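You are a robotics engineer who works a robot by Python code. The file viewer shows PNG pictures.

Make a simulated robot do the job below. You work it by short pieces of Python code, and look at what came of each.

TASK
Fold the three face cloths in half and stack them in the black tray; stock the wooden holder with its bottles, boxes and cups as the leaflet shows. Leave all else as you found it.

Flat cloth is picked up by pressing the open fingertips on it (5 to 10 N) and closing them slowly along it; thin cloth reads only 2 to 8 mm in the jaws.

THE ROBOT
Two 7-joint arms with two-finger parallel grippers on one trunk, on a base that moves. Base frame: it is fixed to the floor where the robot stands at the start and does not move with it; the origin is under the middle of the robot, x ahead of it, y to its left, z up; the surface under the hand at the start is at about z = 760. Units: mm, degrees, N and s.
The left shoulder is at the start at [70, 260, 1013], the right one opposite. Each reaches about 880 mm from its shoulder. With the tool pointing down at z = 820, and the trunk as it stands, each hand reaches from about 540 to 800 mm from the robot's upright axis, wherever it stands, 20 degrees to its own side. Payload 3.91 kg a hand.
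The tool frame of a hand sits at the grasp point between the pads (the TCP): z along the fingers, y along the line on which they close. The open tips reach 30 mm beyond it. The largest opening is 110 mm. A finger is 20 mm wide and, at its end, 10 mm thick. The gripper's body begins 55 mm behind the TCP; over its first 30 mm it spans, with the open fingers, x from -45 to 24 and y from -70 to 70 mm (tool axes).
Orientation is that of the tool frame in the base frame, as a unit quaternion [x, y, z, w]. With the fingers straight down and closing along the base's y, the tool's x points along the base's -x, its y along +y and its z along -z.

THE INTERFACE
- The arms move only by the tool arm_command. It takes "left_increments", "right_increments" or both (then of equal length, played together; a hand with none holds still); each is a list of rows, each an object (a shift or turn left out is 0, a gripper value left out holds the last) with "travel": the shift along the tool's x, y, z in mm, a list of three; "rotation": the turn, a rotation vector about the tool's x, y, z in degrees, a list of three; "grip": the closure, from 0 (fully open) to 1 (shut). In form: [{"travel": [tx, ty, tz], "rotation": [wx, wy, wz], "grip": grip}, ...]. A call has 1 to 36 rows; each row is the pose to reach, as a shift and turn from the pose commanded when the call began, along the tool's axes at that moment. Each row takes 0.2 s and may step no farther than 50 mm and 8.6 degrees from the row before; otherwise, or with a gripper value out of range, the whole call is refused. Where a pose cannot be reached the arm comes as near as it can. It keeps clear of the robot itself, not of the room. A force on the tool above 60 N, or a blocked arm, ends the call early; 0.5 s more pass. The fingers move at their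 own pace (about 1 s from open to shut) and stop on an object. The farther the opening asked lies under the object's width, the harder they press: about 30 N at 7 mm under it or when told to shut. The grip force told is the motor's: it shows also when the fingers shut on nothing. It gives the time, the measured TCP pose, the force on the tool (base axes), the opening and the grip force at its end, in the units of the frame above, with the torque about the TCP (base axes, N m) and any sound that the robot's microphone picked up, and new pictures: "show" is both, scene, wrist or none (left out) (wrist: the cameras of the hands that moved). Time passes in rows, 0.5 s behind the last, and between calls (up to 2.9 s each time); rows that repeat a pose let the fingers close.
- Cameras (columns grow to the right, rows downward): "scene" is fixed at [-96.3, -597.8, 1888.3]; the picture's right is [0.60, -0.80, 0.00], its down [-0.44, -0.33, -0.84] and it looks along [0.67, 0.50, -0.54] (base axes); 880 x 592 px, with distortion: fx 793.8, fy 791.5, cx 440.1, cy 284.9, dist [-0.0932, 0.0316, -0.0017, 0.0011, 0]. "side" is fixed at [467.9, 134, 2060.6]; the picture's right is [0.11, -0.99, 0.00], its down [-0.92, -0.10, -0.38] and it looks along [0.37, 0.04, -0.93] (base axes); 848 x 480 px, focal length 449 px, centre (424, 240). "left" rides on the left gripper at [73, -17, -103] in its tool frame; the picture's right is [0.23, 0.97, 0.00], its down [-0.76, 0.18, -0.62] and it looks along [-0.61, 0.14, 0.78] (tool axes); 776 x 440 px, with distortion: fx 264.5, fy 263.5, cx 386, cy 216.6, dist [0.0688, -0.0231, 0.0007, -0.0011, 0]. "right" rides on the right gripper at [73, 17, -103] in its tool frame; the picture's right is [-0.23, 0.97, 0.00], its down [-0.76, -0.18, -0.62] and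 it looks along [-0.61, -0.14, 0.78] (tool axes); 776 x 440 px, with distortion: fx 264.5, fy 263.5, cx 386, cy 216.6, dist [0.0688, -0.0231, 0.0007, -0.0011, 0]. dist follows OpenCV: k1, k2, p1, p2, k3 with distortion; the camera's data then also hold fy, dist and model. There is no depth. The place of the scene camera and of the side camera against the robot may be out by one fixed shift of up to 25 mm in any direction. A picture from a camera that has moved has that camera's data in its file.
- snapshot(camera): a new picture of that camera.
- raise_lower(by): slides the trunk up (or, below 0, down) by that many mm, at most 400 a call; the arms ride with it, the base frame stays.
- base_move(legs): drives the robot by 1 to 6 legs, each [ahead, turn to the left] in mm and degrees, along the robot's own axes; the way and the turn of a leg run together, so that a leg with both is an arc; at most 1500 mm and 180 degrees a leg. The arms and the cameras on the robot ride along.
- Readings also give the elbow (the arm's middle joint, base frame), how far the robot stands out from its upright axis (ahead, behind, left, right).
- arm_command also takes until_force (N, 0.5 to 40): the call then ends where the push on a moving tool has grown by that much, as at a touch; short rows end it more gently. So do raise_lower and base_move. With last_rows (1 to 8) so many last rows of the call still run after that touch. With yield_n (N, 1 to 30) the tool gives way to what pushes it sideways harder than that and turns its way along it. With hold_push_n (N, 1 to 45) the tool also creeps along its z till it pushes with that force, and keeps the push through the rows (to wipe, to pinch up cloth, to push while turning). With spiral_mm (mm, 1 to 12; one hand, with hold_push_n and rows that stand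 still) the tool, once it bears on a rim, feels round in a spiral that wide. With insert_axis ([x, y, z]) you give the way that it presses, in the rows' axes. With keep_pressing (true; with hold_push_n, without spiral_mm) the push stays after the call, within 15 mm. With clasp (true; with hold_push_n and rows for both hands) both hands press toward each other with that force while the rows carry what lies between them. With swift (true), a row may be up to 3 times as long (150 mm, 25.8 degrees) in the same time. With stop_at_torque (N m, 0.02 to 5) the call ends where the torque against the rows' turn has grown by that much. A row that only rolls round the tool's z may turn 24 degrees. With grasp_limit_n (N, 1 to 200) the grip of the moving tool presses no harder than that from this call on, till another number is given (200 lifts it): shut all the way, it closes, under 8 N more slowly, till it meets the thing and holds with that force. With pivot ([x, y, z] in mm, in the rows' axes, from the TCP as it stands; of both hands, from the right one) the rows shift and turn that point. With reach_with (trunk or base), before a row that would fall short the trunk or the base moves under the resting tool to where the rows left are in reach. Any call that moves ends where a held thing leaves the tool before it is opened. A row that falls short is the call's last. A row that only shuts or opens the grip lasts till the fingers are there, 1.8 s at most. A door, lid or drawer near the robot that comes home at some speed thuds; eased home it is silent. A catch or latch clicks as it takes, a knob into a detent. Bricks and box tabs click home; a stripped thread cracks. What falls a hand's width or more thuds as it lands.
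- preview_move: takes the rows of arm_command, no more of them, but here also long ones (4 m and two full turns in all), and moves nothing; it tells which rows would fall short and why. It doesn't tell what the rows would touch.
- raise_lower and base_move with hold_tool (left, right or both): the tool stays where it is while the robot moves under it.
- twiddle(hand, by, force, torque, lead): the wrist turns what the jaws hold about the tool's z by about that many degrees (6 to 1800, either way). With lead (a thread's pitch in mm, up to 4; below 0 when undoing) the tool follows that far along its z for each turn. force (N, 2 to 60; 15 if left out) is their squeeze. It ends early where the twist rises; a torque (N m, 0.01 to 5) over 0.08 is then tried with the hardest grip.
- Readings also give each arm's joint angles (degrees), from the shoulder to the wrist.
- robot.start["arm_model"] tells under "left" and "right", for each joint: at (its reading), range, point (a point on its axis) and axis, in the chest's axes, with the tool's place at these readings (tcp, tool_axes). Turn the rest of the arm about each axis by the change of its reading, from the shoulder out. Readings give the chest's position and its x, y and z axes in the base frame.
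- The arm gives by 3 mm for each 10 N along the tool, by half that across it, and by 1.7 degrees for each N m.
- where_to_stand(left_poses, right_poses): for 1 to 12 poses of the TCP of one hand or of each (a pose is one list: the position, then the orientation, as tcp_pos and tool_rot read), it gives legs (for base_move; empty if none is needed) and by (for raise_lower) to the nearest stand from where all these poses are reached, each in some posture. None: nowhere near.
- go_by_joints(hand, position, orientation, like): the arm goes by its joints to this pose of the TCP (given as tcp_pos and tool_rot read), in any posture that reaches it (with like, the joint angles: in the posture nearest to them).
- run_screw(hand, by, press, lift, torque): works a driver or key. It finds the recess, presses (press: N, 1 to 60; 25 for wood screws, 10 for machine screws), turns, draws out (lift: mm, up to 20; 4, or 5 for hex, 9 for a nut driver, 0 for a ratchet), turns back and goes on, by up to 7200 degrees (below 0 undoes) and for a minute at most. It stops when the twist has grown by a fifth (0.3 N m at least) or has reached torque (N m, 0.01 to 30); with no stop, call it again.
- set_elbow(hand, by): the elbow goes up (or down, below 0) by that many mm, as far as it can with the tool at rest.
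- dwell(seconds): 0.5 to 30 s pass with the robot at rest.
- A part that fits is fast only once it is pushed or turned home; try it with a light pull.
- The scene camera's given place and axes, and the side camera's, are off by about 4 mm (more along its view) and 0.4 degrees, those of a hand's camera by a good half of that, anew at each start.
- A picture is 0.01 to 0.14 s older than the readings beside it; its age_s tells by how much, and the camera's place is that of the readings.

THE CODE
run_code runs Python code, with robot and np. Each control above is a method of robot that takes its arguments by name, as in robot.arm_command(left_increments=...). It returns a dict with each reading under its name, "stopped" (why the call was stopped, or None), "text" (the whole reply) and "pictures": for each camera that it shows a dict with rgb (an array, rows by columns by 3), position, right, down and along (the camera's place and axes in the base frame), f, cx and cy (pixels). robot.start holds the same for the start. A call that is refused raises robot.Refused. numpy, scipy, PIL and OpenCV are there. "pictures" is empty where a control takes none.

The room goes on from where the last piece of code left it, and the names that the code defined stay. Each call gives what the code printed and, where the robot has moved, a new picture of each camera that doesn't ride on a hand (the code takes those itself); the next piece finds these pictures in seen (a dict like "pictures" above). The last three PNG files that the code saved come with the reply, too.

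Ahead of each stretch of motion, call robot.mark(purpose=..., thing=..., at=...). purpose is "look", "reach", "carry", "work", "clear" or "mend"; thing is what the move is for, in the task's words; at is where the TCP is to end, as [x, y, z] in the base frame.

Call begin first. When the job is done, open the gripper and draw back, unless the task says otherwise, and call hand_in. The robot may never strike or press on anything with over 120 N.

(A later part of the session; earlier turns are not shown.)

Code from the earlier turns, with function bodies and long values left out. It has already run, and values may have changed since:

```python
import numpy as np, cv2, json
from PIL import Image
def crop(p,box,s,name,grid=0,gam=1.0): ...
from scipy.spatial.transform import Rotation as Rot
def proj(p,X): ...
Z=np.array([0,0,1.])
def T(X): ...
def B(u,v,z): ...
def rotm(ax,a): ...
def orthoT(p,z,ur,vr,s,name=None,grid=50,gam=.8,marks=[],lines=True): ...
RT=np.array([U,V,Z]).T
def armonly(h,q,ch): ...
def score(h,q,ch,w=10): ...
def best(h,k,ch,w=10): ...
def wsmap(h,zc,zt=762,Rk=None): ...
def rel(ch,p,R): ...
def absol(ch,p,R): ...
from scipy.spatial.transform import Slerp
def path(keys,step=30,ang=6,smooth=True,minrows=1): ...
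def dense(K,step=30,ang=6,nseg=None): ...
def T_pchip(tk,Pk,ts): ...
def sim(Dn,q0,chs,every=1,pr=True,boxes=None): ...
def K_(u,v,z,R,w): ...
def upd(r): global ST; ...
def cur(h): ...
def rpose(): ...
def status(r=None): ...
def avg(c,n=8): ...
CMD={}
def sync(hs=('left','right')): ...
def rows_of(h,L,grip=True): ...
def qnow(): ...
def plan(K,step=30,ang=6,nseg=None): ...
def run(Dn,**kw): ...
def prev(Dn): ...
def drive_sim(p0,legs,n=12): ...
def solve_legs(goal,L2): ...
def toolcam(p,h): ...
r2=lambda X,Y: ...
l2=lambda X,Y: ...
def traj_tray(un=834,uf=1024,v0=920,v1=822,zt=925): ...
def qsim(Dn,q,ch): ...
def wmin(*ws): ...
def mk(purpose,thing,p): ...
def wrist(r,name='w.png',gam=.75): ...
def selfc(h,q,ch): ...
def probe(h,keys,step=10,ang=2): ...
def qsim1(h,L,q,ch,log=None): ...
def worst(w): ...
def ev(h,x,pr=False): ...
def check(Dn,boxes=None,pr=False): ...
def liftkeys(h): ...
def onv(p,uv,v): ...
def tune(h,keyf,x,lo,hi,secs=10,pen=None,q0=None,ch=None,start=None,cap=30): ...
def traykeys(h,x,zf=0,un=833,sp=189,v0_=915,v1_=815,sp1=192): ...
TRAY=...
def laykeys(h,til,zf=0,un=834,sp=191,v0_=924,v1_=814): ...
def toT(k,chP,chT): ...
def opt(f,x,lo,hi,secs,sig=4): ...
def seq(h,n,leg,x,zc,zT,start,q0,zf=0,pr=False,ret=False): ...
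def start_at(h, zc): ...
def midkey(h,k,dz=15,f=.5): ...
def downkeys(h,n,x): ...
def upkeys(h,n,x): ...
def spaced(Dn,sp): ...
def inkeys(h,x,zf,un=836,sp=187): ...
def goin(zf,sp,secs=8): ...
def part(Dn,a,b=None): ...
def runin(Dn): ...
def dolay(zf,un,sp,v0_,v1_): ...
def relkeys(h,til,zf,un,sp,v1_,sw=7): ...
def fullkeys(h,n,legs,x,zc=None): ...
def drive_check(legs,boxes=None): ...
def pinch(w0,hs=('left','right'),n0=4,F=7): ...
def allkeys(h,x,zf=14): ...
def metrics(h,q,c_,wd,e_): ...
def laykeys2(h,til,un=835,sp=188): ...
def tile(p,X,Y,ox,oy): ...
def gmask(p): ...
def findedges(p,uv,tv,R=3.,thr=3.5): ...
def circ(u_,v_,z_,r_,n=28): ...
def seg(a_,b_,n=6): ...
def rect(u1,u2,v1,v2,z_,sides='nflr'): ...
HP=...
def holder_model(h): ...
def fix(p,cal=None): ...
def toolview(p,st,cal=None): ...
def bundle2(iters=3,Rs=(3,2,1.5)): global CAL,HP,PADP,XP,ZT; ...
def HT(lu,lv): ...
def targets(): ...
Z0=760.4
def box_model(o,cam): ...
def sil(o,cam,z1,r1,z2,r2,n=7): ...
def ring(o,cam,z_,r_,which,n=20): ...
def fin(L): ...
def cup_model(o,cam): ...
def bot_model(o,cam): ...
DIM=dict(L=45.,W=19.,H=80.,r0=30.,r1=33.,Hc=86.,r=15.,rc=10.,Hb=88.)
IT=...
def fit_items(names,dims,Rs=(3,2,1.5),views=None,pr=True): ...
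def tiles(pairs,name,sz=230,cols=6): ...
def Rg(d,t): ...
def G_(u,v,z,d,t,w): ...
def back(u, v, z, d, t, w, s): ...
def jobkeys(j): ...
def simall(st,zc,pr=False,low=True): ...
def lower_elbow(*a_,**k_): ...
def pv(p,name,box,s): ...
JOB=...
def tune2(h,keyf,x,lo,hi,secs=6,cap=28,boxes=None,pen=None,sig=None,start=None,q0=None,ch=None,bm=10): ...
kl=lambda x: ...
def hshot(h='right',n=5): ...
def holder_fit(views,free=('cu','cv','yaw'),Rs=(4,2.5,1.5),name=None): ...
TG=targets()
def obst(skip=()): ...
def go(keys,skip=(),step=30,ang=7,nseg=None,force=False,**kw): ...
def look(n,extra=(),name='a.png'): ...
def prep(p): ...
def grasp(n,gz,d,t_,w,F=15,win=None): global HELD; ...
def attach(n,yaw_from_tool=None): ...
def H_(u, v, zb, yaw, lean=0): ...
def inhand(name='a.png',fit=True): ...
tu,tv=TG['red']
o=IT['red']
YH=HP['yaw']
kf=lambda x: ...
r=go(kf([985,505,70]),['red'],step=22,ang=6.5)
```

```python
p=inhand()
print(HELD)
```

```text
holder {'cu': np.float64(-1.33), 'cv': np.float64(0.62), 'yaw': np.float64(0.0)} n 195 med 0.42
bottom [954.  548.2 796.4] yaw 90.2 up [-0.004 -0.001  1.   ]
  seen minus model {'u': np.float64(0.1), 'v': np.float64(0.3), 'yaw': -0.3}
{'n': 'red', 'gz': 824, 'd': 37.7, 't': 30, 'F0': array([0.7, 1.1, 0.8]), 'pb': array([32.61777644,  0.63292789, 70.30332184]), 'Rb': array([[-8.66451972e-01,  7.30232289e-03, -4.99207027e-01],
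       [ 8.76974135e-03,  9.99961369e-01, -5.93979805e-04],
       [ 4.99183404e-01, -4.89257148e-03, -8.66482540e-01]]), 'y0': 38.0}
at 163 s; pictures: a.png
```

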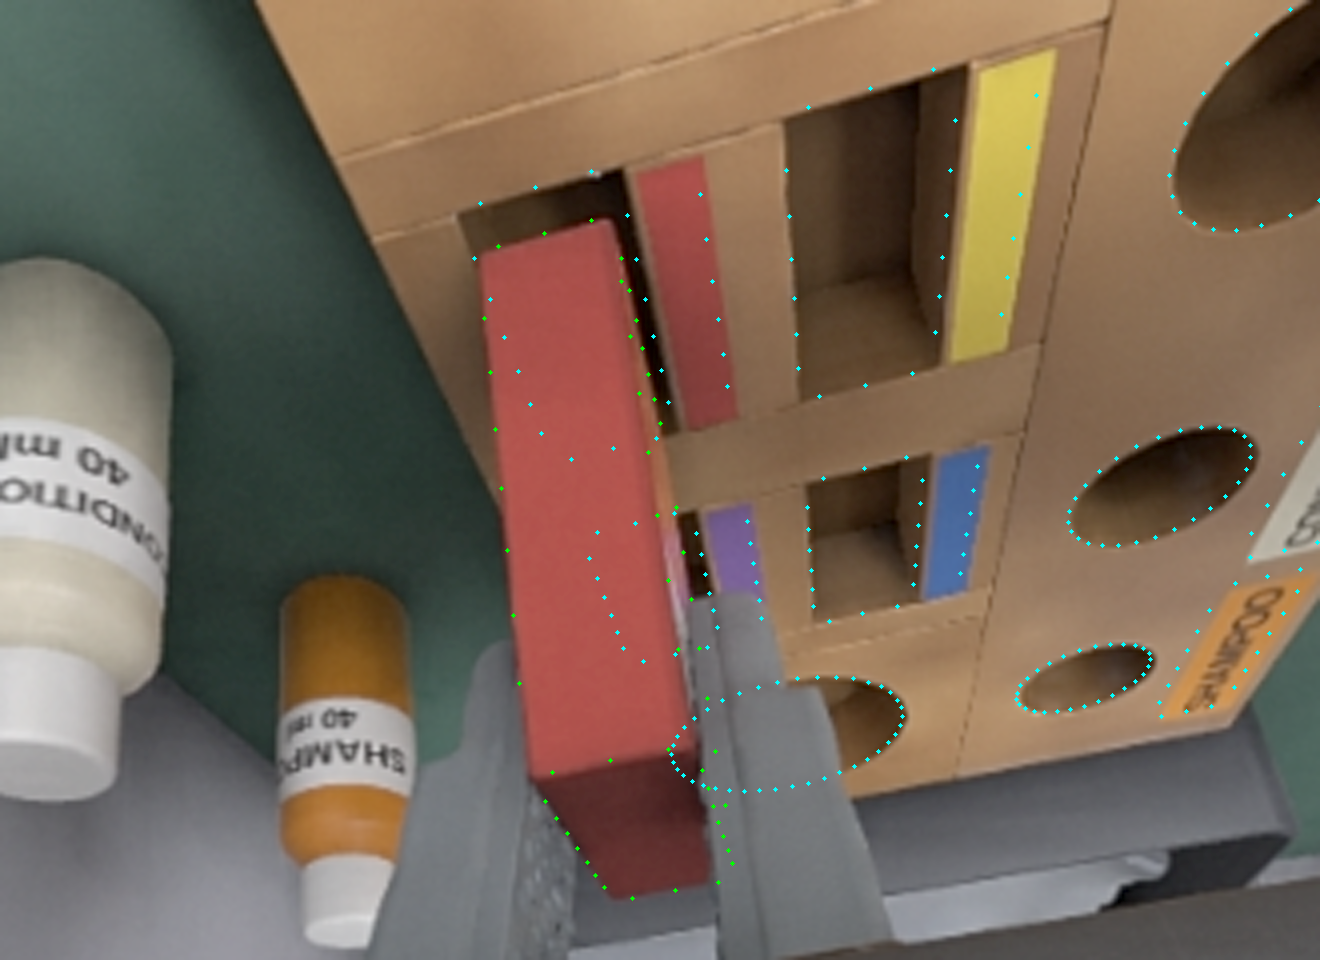

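```python
k1=H_(953.6,548.6,790,90+YH); k2=H_(953.6,548.6,761,90+YH)
mk('carry','red box into its slot',k2[0])
r=go([k1,k2],['red'],nseg=[2,8],until_force=3)
tc,R=cur('right'); print('bottom',T(tc+R@HELD['pb']))
p=inhand()
```

```text
sim right 10 rows [ 41  -7  40  56 -47 -90 -48] {'body': 35, 'holder': 18.0}
arms 209
preview: every row is in reach
    right off by [0.1 0.1 7.4] 0.2
t 165.1 stopped stopped in row 10 (right hand): the force on the tool changed by as much as was asked; the commanded pose now lies on the row's line, as far along as the tool got robot (np.float64(265.7), np.float64(489.9), 22.4) trunk 1282.3 out [700.0, 280.0, 340.0, 380.0]
  left tcp [564.3 716.1 896.7] tip [583.7 712.7 874.1] z [ 0.65 -0.11 -0.75] w 110.0 gf 0.2 F [0.2 0.1 0.3] q [-13   2 -35 136  39 -81 -40] E [174. 733. 907.] wallL 178.0
  right tcp [954.2 541.8 845.6] tip [954.4 556.8 819.6] z [ 0.01  0.5  -0.87] w 18.4 gf 13.1 F [ 1.1  0.9 -0.3] q [ 42  -8  41  58 -48 -92 -48] E [ 664.  411. 1015.] post 48.0
  >> ["right joints allow a turn about the tool's z of: [360.0, -260.0]", "stopped in row 10 (right hand): the force on the tool changed by as much as was asked; the commanded pose now lies on the row's line, as far along as the tool got"]
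bottom [954.  548.8 768.4]
holder {'cu': np.float64(-1.39), 'cv': np.float64(0.52), 'yaw': np.float64(0.19)} n 196 med 0.5
bottom [954.  548.8 768.4] yaw 90.2 up [-0.004 -0.001  1.   ]
  seen minus model {'u': np.float64(0.1), 'v': np.float64(-0.1), 'yaw': -0.5}
at 165 s; pictures: scene, side, a.png
```

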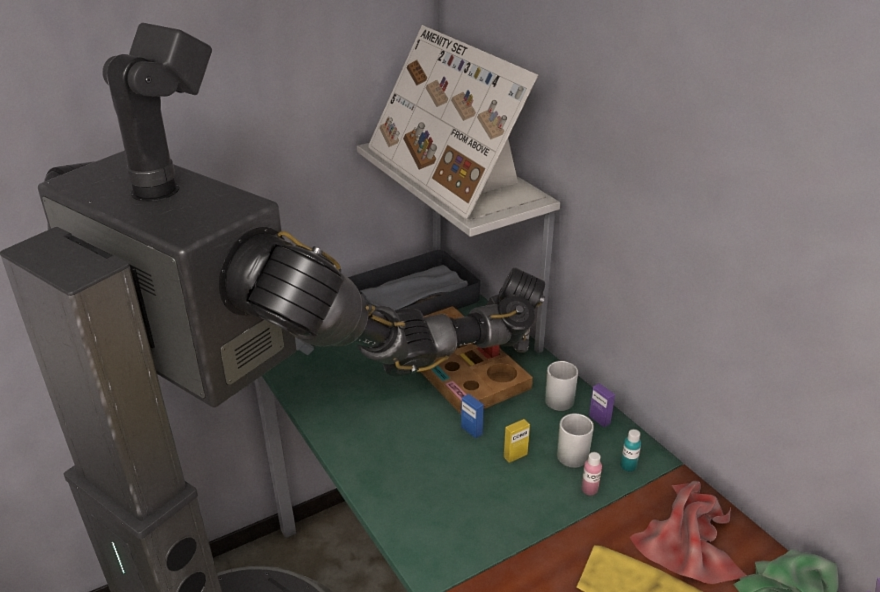

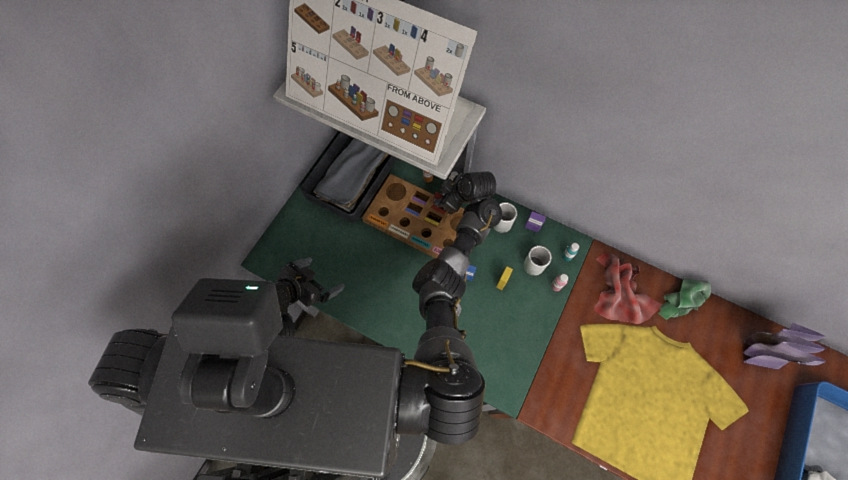

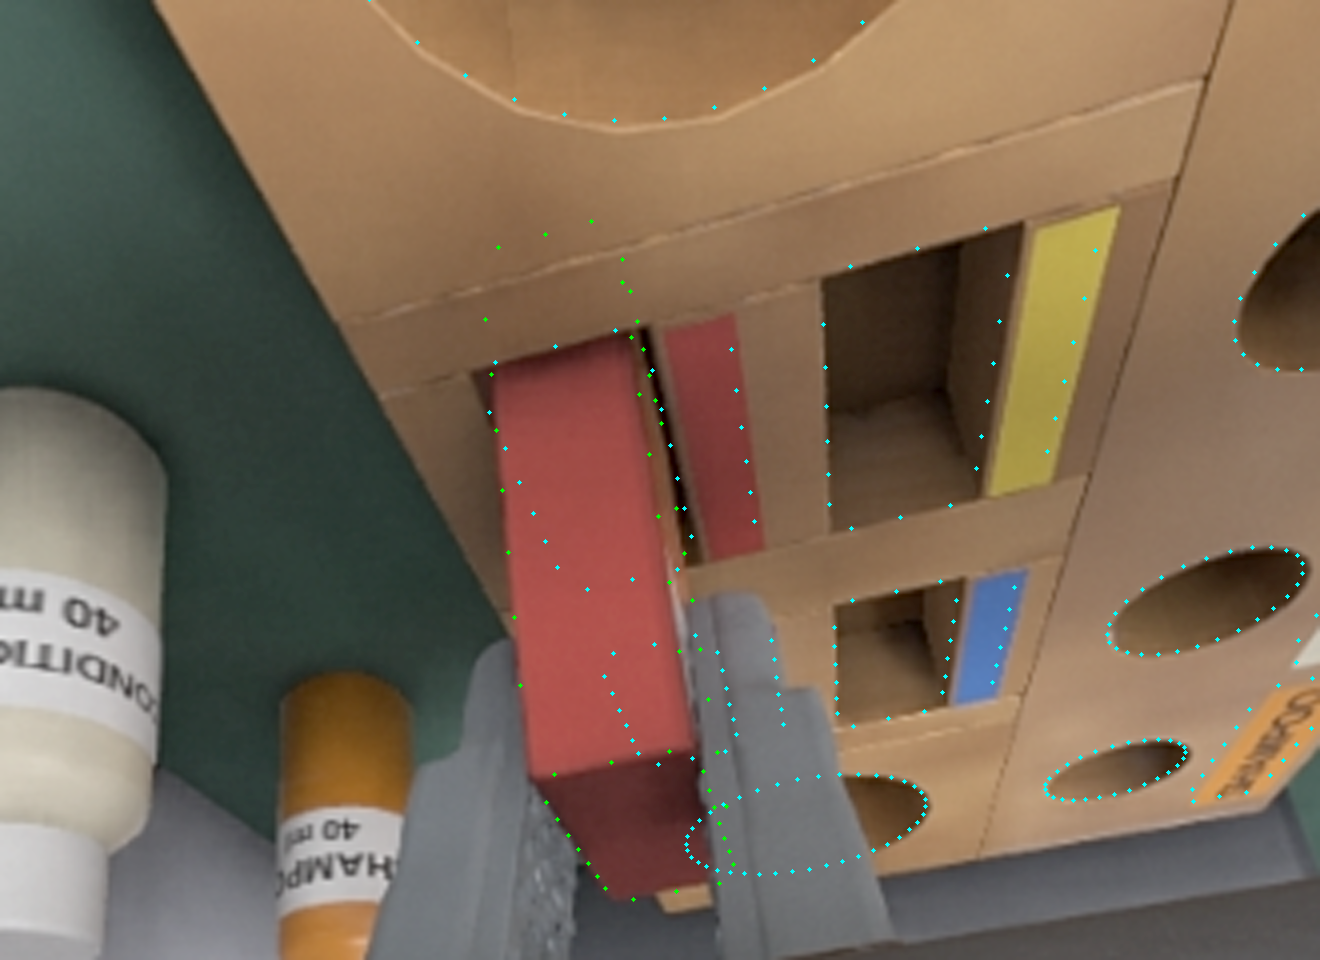

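```python
ZF=768.4
def release(w,s=42,up=0,skip=None,dry=False):
    n=HELD['n']; p0,R0=CMD['right']; e=p0-s*R0[:,2]+up*Z
    Dn={'right':[(p0,R0,w)]+[(p0+(e-p0)*f,R0,w) for f in(.2,.55,1)]}
    if not check(Dn,obst([n]+list(skip or []))) or dry: print('NOT RUN'); return None
    mk('clear',HELD.get('label',n),e); return run(Dn)
HELD['label']='red box'
r=release(34,44)
IT['red'].update(u=954.0,v=548.7,z=ZF,yaw=90.1)
p=look('red')
o=IT['purple']; dP=o['yaw']-90
pre=back(o['u'],o['v'],830,dP,30,70,48)
kf=lambda x:[G_(*x,55),pre]
x=tune2('right',kf,[960,410,885,45,30],[900,330,865,10,15],[1010,480,930,80,45],secs=6,boxes=obst(),pen=lambda x,q:abs(x[2]-875)*.05+abs(x[4]-30)*.05)
Dn=plan({'right':kf(x)},35,7.5); check(Dn,obst())
```

```text
sim right 4 rows [  45  -11   51   65  -52 -103  -49] {'cam': 38, 'body': 35, 'holder': 25.0, 'white': 38.0}
arms 210
preview: every row is in reach
t 166.6 stopped None robot (np.float64(265.7), np.float64(489.9), 22.4) trunk 1282.3 out [700.0, 280.0, 340.0, 390.0]
  left tcp [564.4 716.2 896.7] tip [583.8 712.9 874.1] z [ 0.65 -0.11 -0.75] w 110.0 gf 0.1 F [0.2 0.1 0.3] q [-13   2 -35 136  39 -81 -40] E [174. 733. 907.] wallL 177.0
  right tcp [953.8 519.8 883.7] tip [954.  534.8 857.7] z [ 0.01  0.5  -0.87] w 34.3 gf 0.1 F [ 0.8  0.9 -0.6] q [  45  -12   51   66  -52 -103  -50] E [ 665.  433. 1029.] post 51.0
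  >> ["right joints allow a turn about the tool's z of: [30.0, -150.0]"]
red {'u': 954.1, 'v': 549.2, 'yaw': 89.8, 'z': 768.4} [(32, 0.5)]
{}
  moved {'u': 0.1, 'v': 0.5, 'yaw': -0.3}
right [982. 447. 887.  10.  35.] {'cam': 25, 'body': 26, 'red': 25.0, 'cup1': 25.0} [ 24.   9.  28.  89. -15. -84.   4.]
sim right 17 rows [ 24   9  28  89 -15 -84   4] {'marg': 36, 'cam': 25, 'body': 26, 'purple': 24.0, 'red': 15.0, 'cup1': 14.0}
arms 170
preview: every row is in reach
at 167 s; pictures: scene, side, a.png
```

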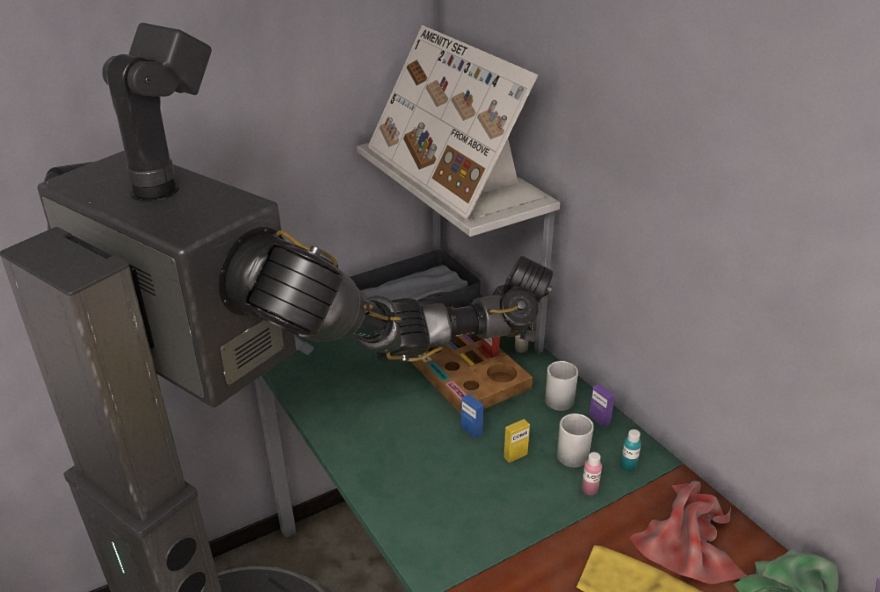

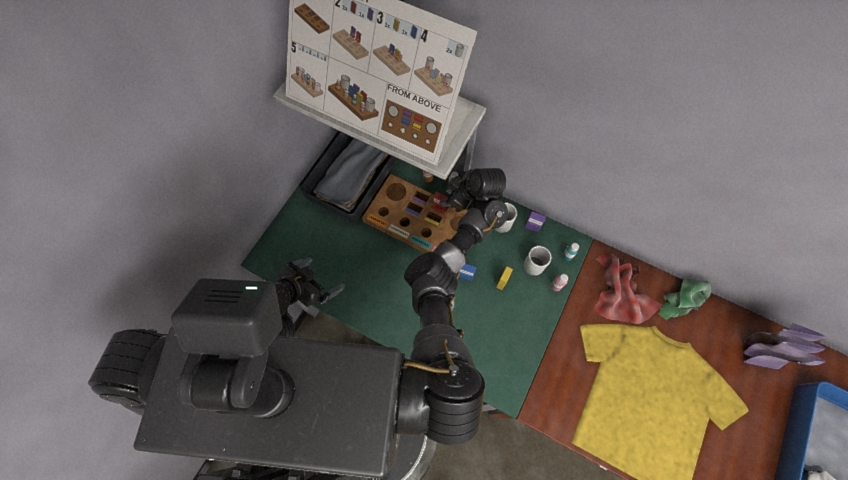

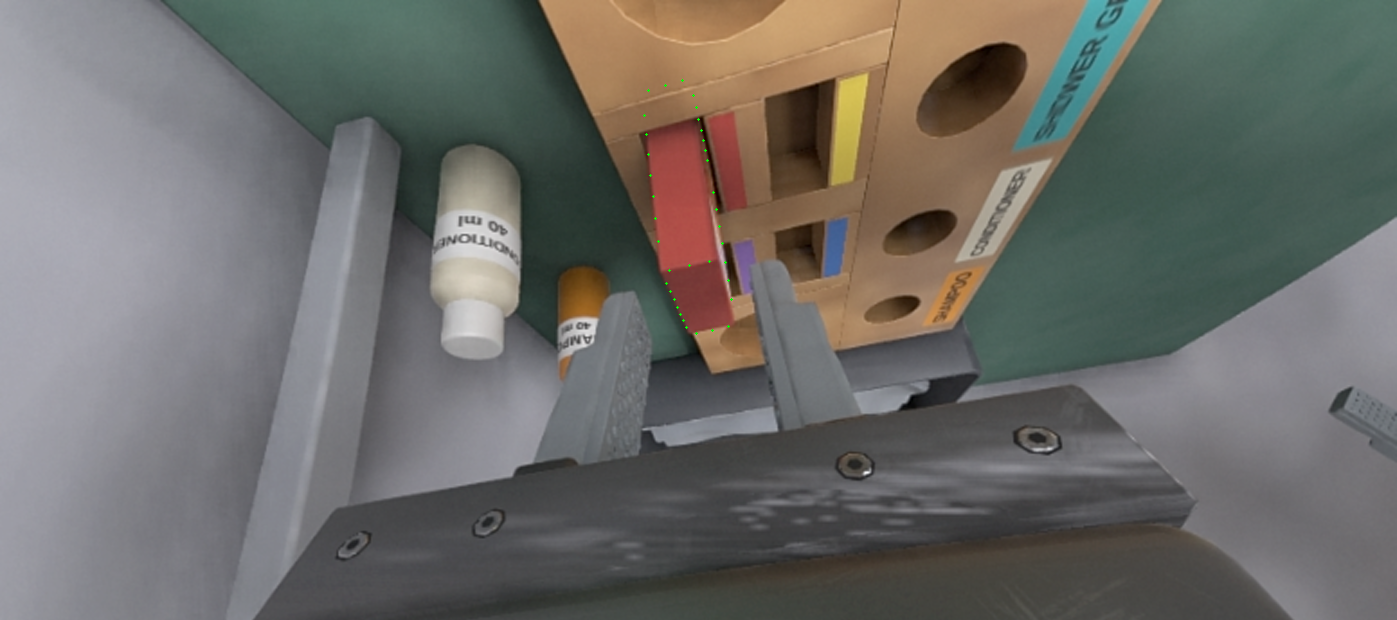

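```python
x=[982,440,895,25,33]
Dn=plan({'right':kf(x)},35,7.5)
if check(Dn,obst()):
    mk('reach','purple box',G_(o['u'],o['v'],824,dP,30,70)[0]); run(Dn); pP=look('purple')
```

```text
sim right 14 rows [ 24   9  28  89 -18 -84   7] {'marg': 35, 'cam': 20, 'body': 27, 'purple': 25.0, 'red': 17.0, 'cup1': 18.0}
arms 172
preview: every row is in reach
t 170.0 stopped None robot (np.float64(265.7), np.float64(489.9), 22.4) trunk 1282.3 out [630.0, 280.0, 340.0, 540.0]
  left tcp [564.3 716.4 896.7] tip [583.7 713.  874.1] z [ 0.65 -0.11 -0.75] w 110.0 gf 0.0 F [0.3 0.1 0.2] q [-13   2 -35 136  39 -81 -40] E [174. 733. 907.] wallL 177.0
  right tcp [1004.7  266.2  884.8] tip [1019.6  267.   858.8] z [ 0.5   0.03 -0.87] w 70.4 gf 0.2 F [0.1 1.  1. ] q [ 24   9  28  89 -16 -84   6] E [618. 276. 953.] wallB 59.0
  >> ["right joints allow a turn about the tool's z of: [330.0, -280.0]"]
purple {'u': 1035.8, 'v': 269.4, 'yaw': 95.0} [(41, 0.4)]
{}
  moved {'u': -1.0, 'v': 1.0, 'yaw': 1.4}
at 170 s; pictures: scene, side, a.png
```

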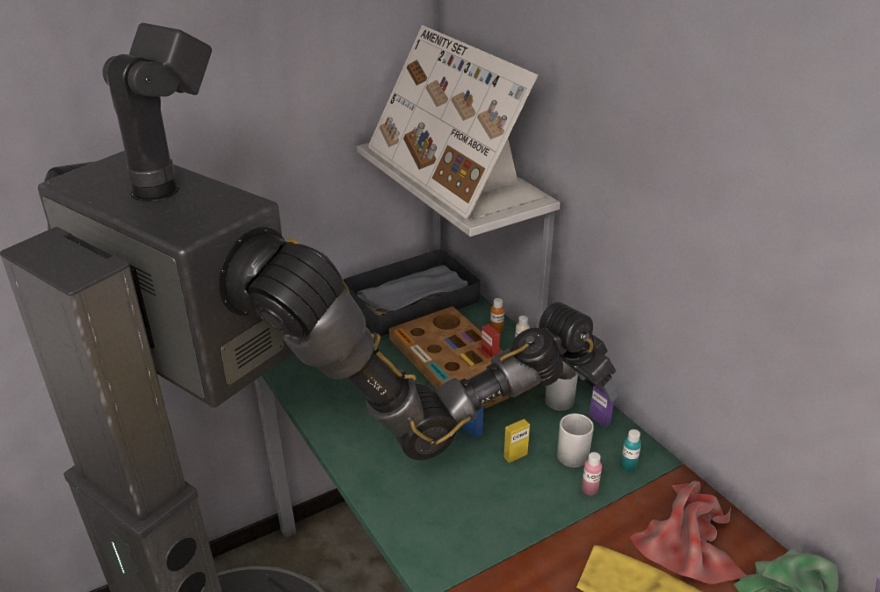

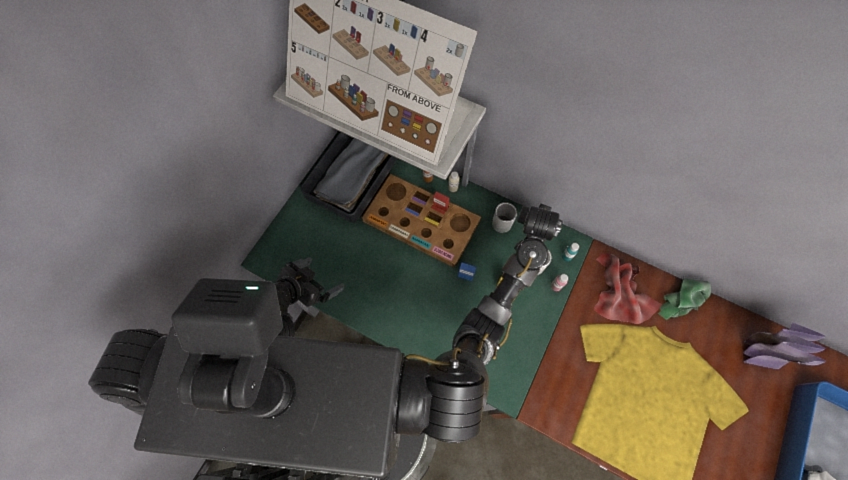

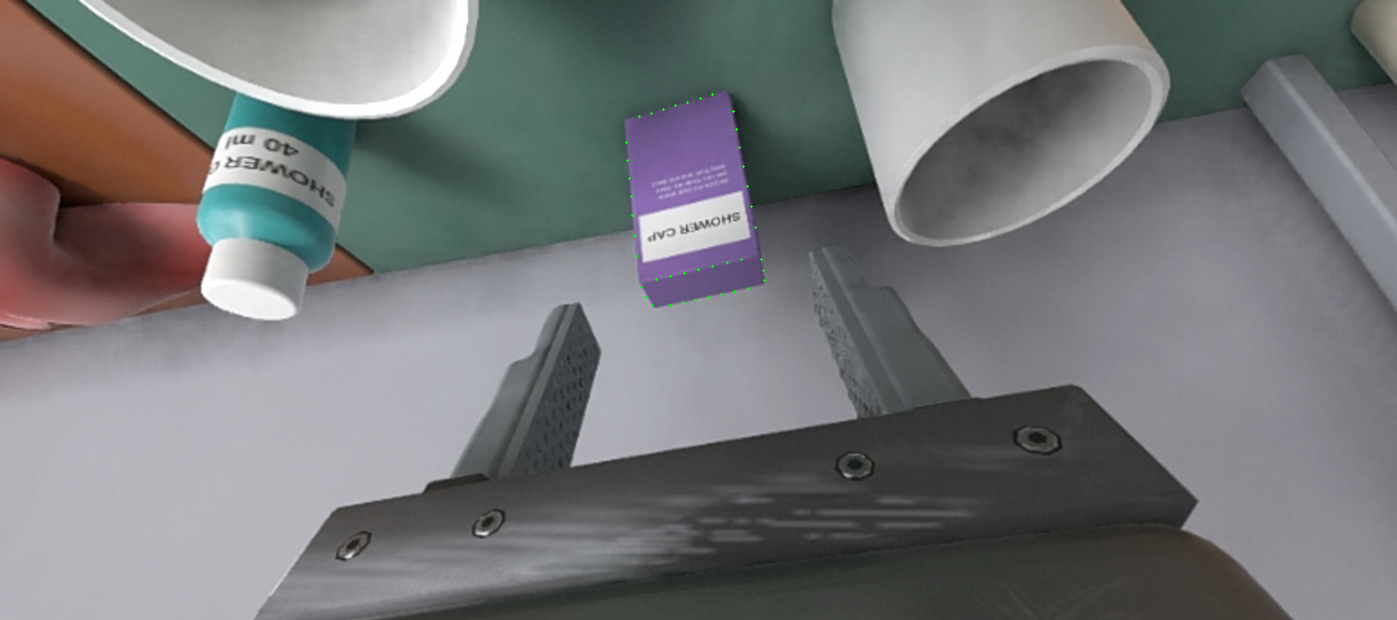

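```python
o=IT['purple']; dP=4.6
r=grasp('purple',824,dP,30,70,F=15,win=58); HELD['label']='purple box'
pP2=look('purple',[])
```

```text
sim right 6 rows [ 24  12  24  77 -15 -73   6] {'wallB': 35, 'cup1': 8.0, 'cup2': 36.0}
arms 303
preview: every row is in reach
t 172.6 stopped None robot (np.float64(265.7), np.float64(489.9), 22.4) trunk 1282.3 out [650.0, 280.0, 340.0, 550.0]
  left tcp [564.5 716.  896.8] tip [583.9 712.6 874.2] z [ 0.65 -0.11 -0.75] w 110.0 gf 0.1 F [ 0.2 -0.   0.3] q [-13   2 -35 136  39 -81 -40] E [174. 733. 907.] wallL 178.0
  right tcp [1027.6  268.2  836.8] tip [1042.5  269.5  810.8] z [ 0.5   0.04 -0.87] w 43.0 gf 14.2 F [-0.1  1.4  1.4] q [ 24  11  25  77 -15 -74   6] E [628. 265. 959.] wallB 37.0
  >> ["right joints allow a turn about the tool's z of: [330.0, -320.0]"]
purple {'u': 1035.3, 'v': 269.7, 'yaw': 94.5} [(28, 0.5)]
{}
  moved {'u': -0.4, 'v': 0.3, 'yaw': -0.5}
at 173 s; pictures: scene, side, a.png
```

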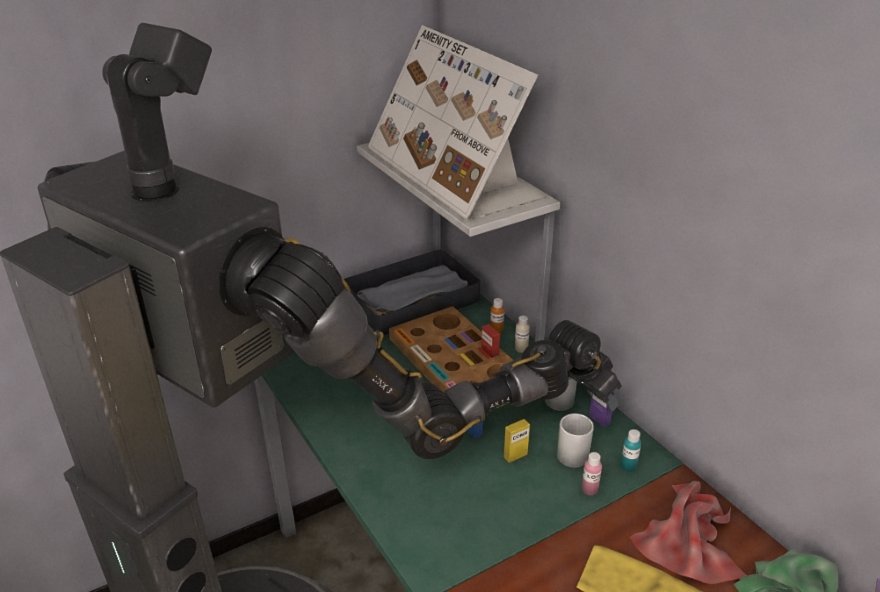

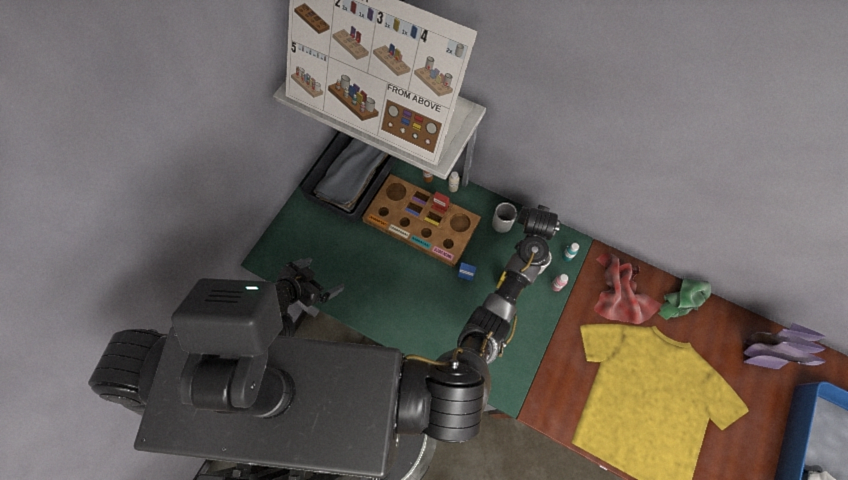

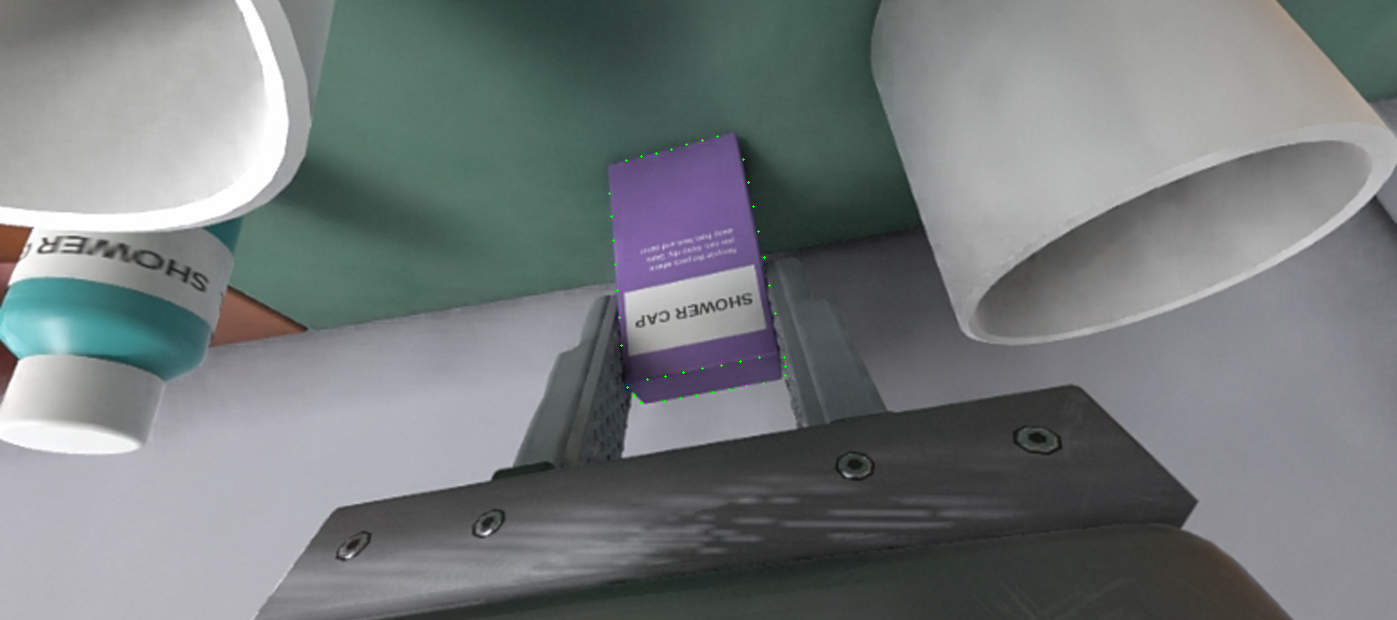

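```python
attach('purple',94.6)
def held_pts(n):
    m=IT[n]['m']
    if m is box_model:
        return np.array([[a,b,c] for a in np.linspace(-21.8,21.8,5) for b in(-9.2,9.2) for c in np.linspace(0,78.8,6)])
    th=np.linspace(0,2*np.pi,20,endpoint=False)
    prof=[(0,30.1),(28,30.7),(56,31.3),(84,31.9)] if m is cup_model else [(0,15.3),(20,15.3),(40,15.3),(62,15.3),(86,10.4)]
    return np.array([[r_*np.cos(t_),r_*np.sin(t_),z_] for z_,r_ in prof for t_ in th])
def item_dist(P,it):
    z0=it.get('z',Z0); d=P-[it['u'],it['v'],z0]
    if it['m'] is box_model:
        d=d@rotm([0,0,1],np.radians(it['yaw'])); H=it.get('H',78.8); e=np.abs(d-[0,0,H/2])-[it.get('L',43.6)/2,it.get('W',18.3)/2,H/2]
    else:
        r_,H=(31.9,84) if it['m'] is cup_model else (15.3,86); e=np.c_[np.hypot(d[:,0],d[:,1])-r_,np.abs(d[:,2]-H/2)-H/2]
    return np.linalg.norm(np.maximum(e,0),axis=1)+np.minimum(e.max(1),0)
def hand_pts(w):
    L=[]
    for s in(-1,1):
        for z_,th in((30,10),(20,10),(10,15),(0,15),(-15,18),(-35,22),(-55,25)):
            for x_ in(-10,0,10):
                L+=[[x_,s*w/2,z_],[x_,s*(w/2+th),z_]]
    L+=[[x_,y_,z_] for x_ in(-45,-20,0,24) for y_ in np.linspace(-70,70,11) for z_ in(-55,-85)]
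    L+=[[73+x_,17+y_,-103+z_] for x_ in(-22,22) for y_ in(-22,0,22) for z_ in(-22,22)]
    return np.array(L,float)
def near(rows,held=None,w=None,skip=(),start=None,pr=True):
    res={}; prev=start or CMD['right']; HPts=held_pts(held) if held else None
    for k in rows:
        for f in(.33,.66,1):
            p=prev[0]+(k[0]-prev[0])*f; R=Slerp([0,1],Rot.from_matrix([prev[1],k[1]]))(f).as_matrix()
            sets={'hand':(p+hand_pts(w if w is not None else k[2])@R.T)@RT}
            if held: sets['held']=(p+(HELD['pb']+HPts@HELD['Rb'].T)@R.T)@RT
            for s,P in sets.items():
                for n,it in IT.items():
                    if n==held or n in skip: continue
                    res[s+'-'+n]=min(res.get(s+'-'+n,1e9),item_dist(P,it).min())
                lo,hi=map(np.array,TRAY['holder']); e=np.abs(P-(lo+hi)/2)-(hi-lo)/2
                res[s+'-holder']=min(res.get(s+'-holder',1e9),(np.linalg.norm(np.maximum(e,0),axis=1)+np.minimum(e.max(1),0)).min())
        prev=k
    if pr: print('near',{k:round(float(v),1) for k,v in res.items() if v<25})
    return res
print(TRAY['holder'])
keys=[H_(1028,271,785,94),H_(965,288,803,92),H_(903,380,805,90),H_(900,540,805,90),H_(918,612,803,90),H_(953.4,617.3,796,90+YH)]
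Dn=plan({'right':keys},32,7); check(Dn,obst(['purple'])); near(Dn['right'],'purple',43);
```

```text
bottom in tool [31.2  0.5 70.2]
([798, 418, 760], [980, 745, 791])
sim right 19 rows [ 38   4 -35  72  -5 -84  58] {'shelf': 38, 'red': 31.0, 'cup1': 24.0, 'cup2': 33.0}
arms 184
preview: every row is in reach
near {'hand-red': 13.1, 'hand-cup1': 16.9, 'held-red': 23.2, 'held-cup1': 22.8, 'held-holder': 5.0}
at 173 s; pictures: scene, side
```

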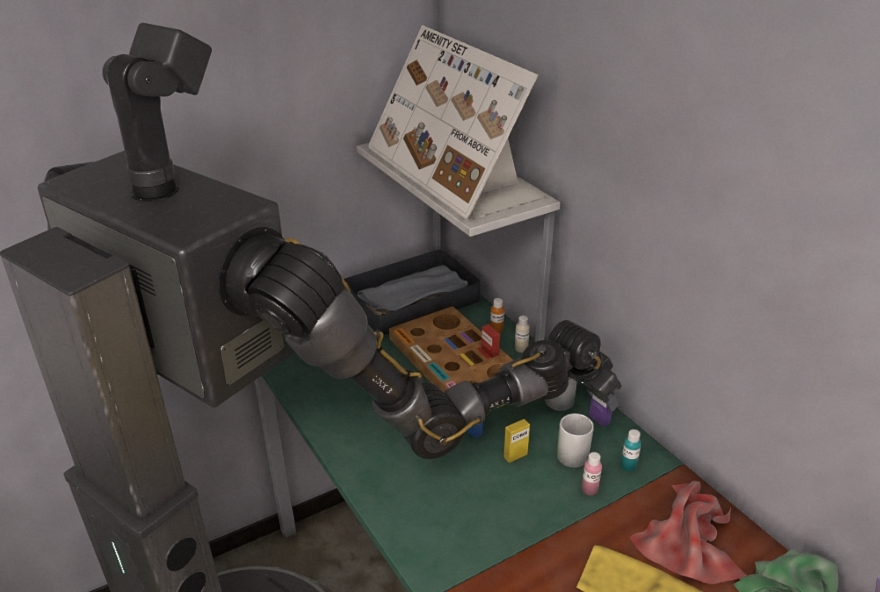

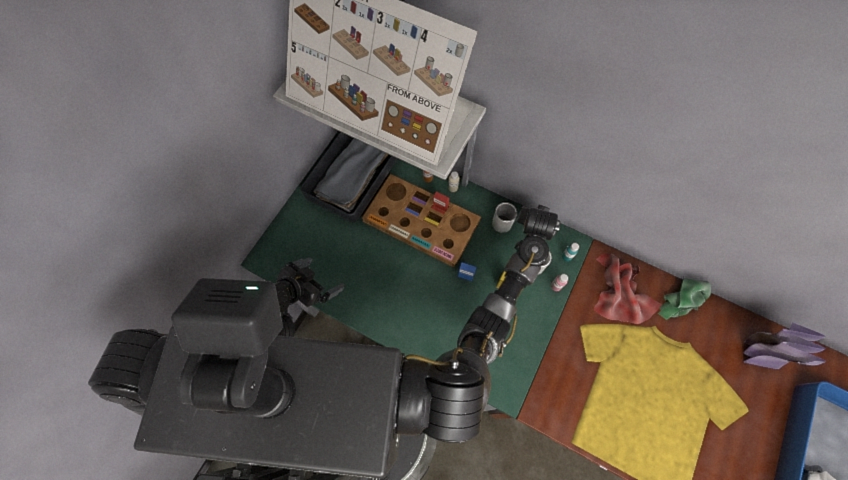

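```python
mk('carry','purple box into its slot',H_(953.4,617.3,ZF,90+YH)[0]); run(Dn); p=inhand()
```

```text
t 176.9 stopped None robot (np.float64(265.7), np.float64(489.9), 22.4) trunk 1282.3 out [710.0, 280.0, 340.0, 340.0]
  left tcp [564.5 716.3 896.6] tip [583.9 712.9 874. ] z [ 0.65 -0.11 -0.75] w 110.0 gf 0.0 F [ 0.2 -0.   0.1] q [-13   2 -35 136  39 -81 -40] E [174. 733. 907.] wallL 177.0
  right tcp [945.3 616.3 872.6] tip [960.2 616.5 846.6] z [ 0.5   0.   -0.87] w 43.0 gf 14.3 F [0.2 1.2 1.2] q [ 38   4 -35  72  -3 -84  57] E [ 668.  366. 1001.] shelf 41.0
  >> ["right joints allow a turn about the tool's z of: [170.0, -360.0]"]
holder {'cu': np.float64(-0.84), 'cv': np.float64(-0.3), 'yaw': np.float64(-0.01)} n 122 med 0.4
bottom [953.1 617.1 796.2] yaw 90.2 up [0.    0.003 1.   ]
  seen minus model {'u': np.float64(-0.2), 'v': np.float64(0.2), 'yaw': 0.0}
at 177 s; pictures: scene, side, a.png
```

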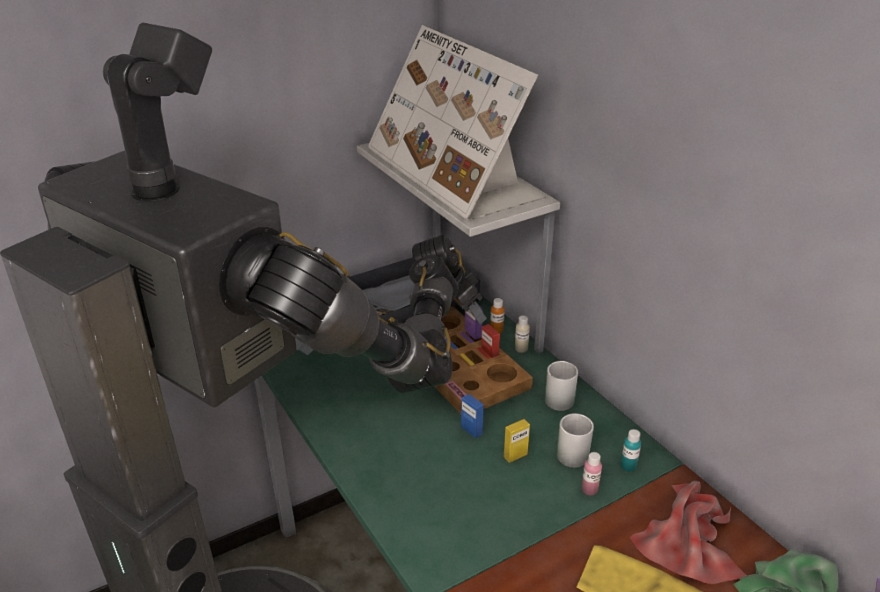

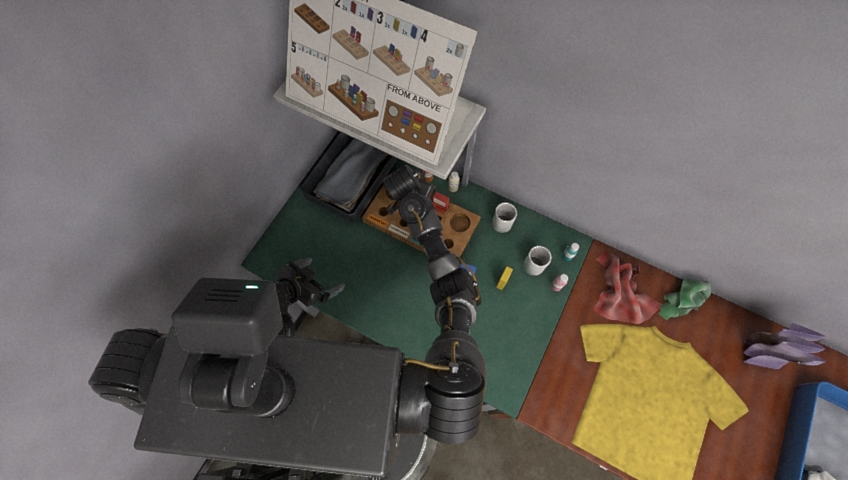

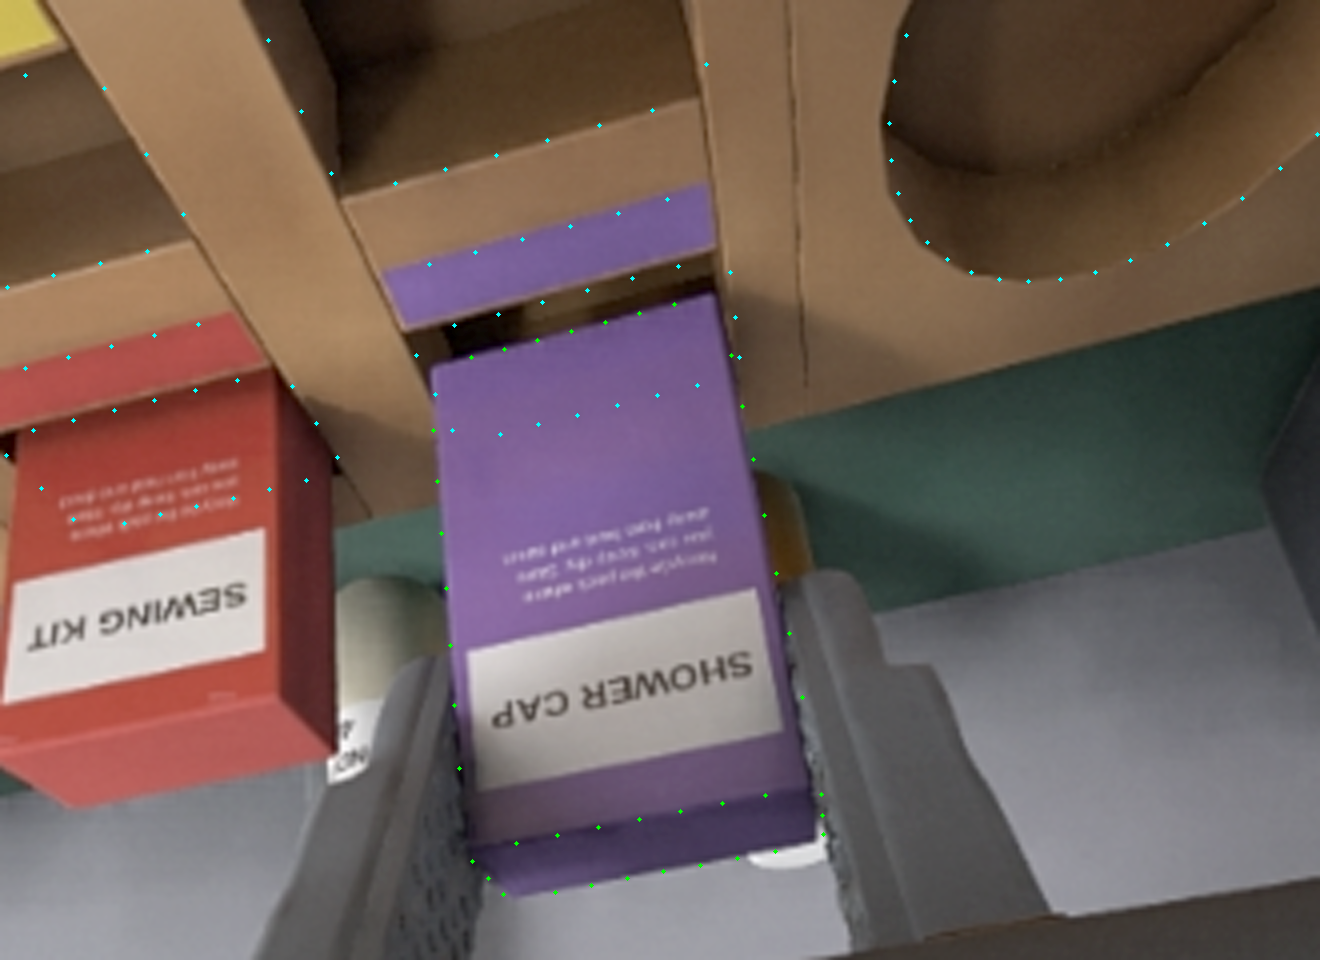

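```python
pS=p
orthoT(pS,790.5,(880,980),(510,660),8,'a.png')
sc=avg('scene',8); sd=avg('side',8)
a_=crop(sc,(360,15,545,225),5,'b.png')
a_=crop(sd,(280,0,485,165),5,'c.png')
```

```text
at 177 s; pictures: a.png, b.png, c.png
```

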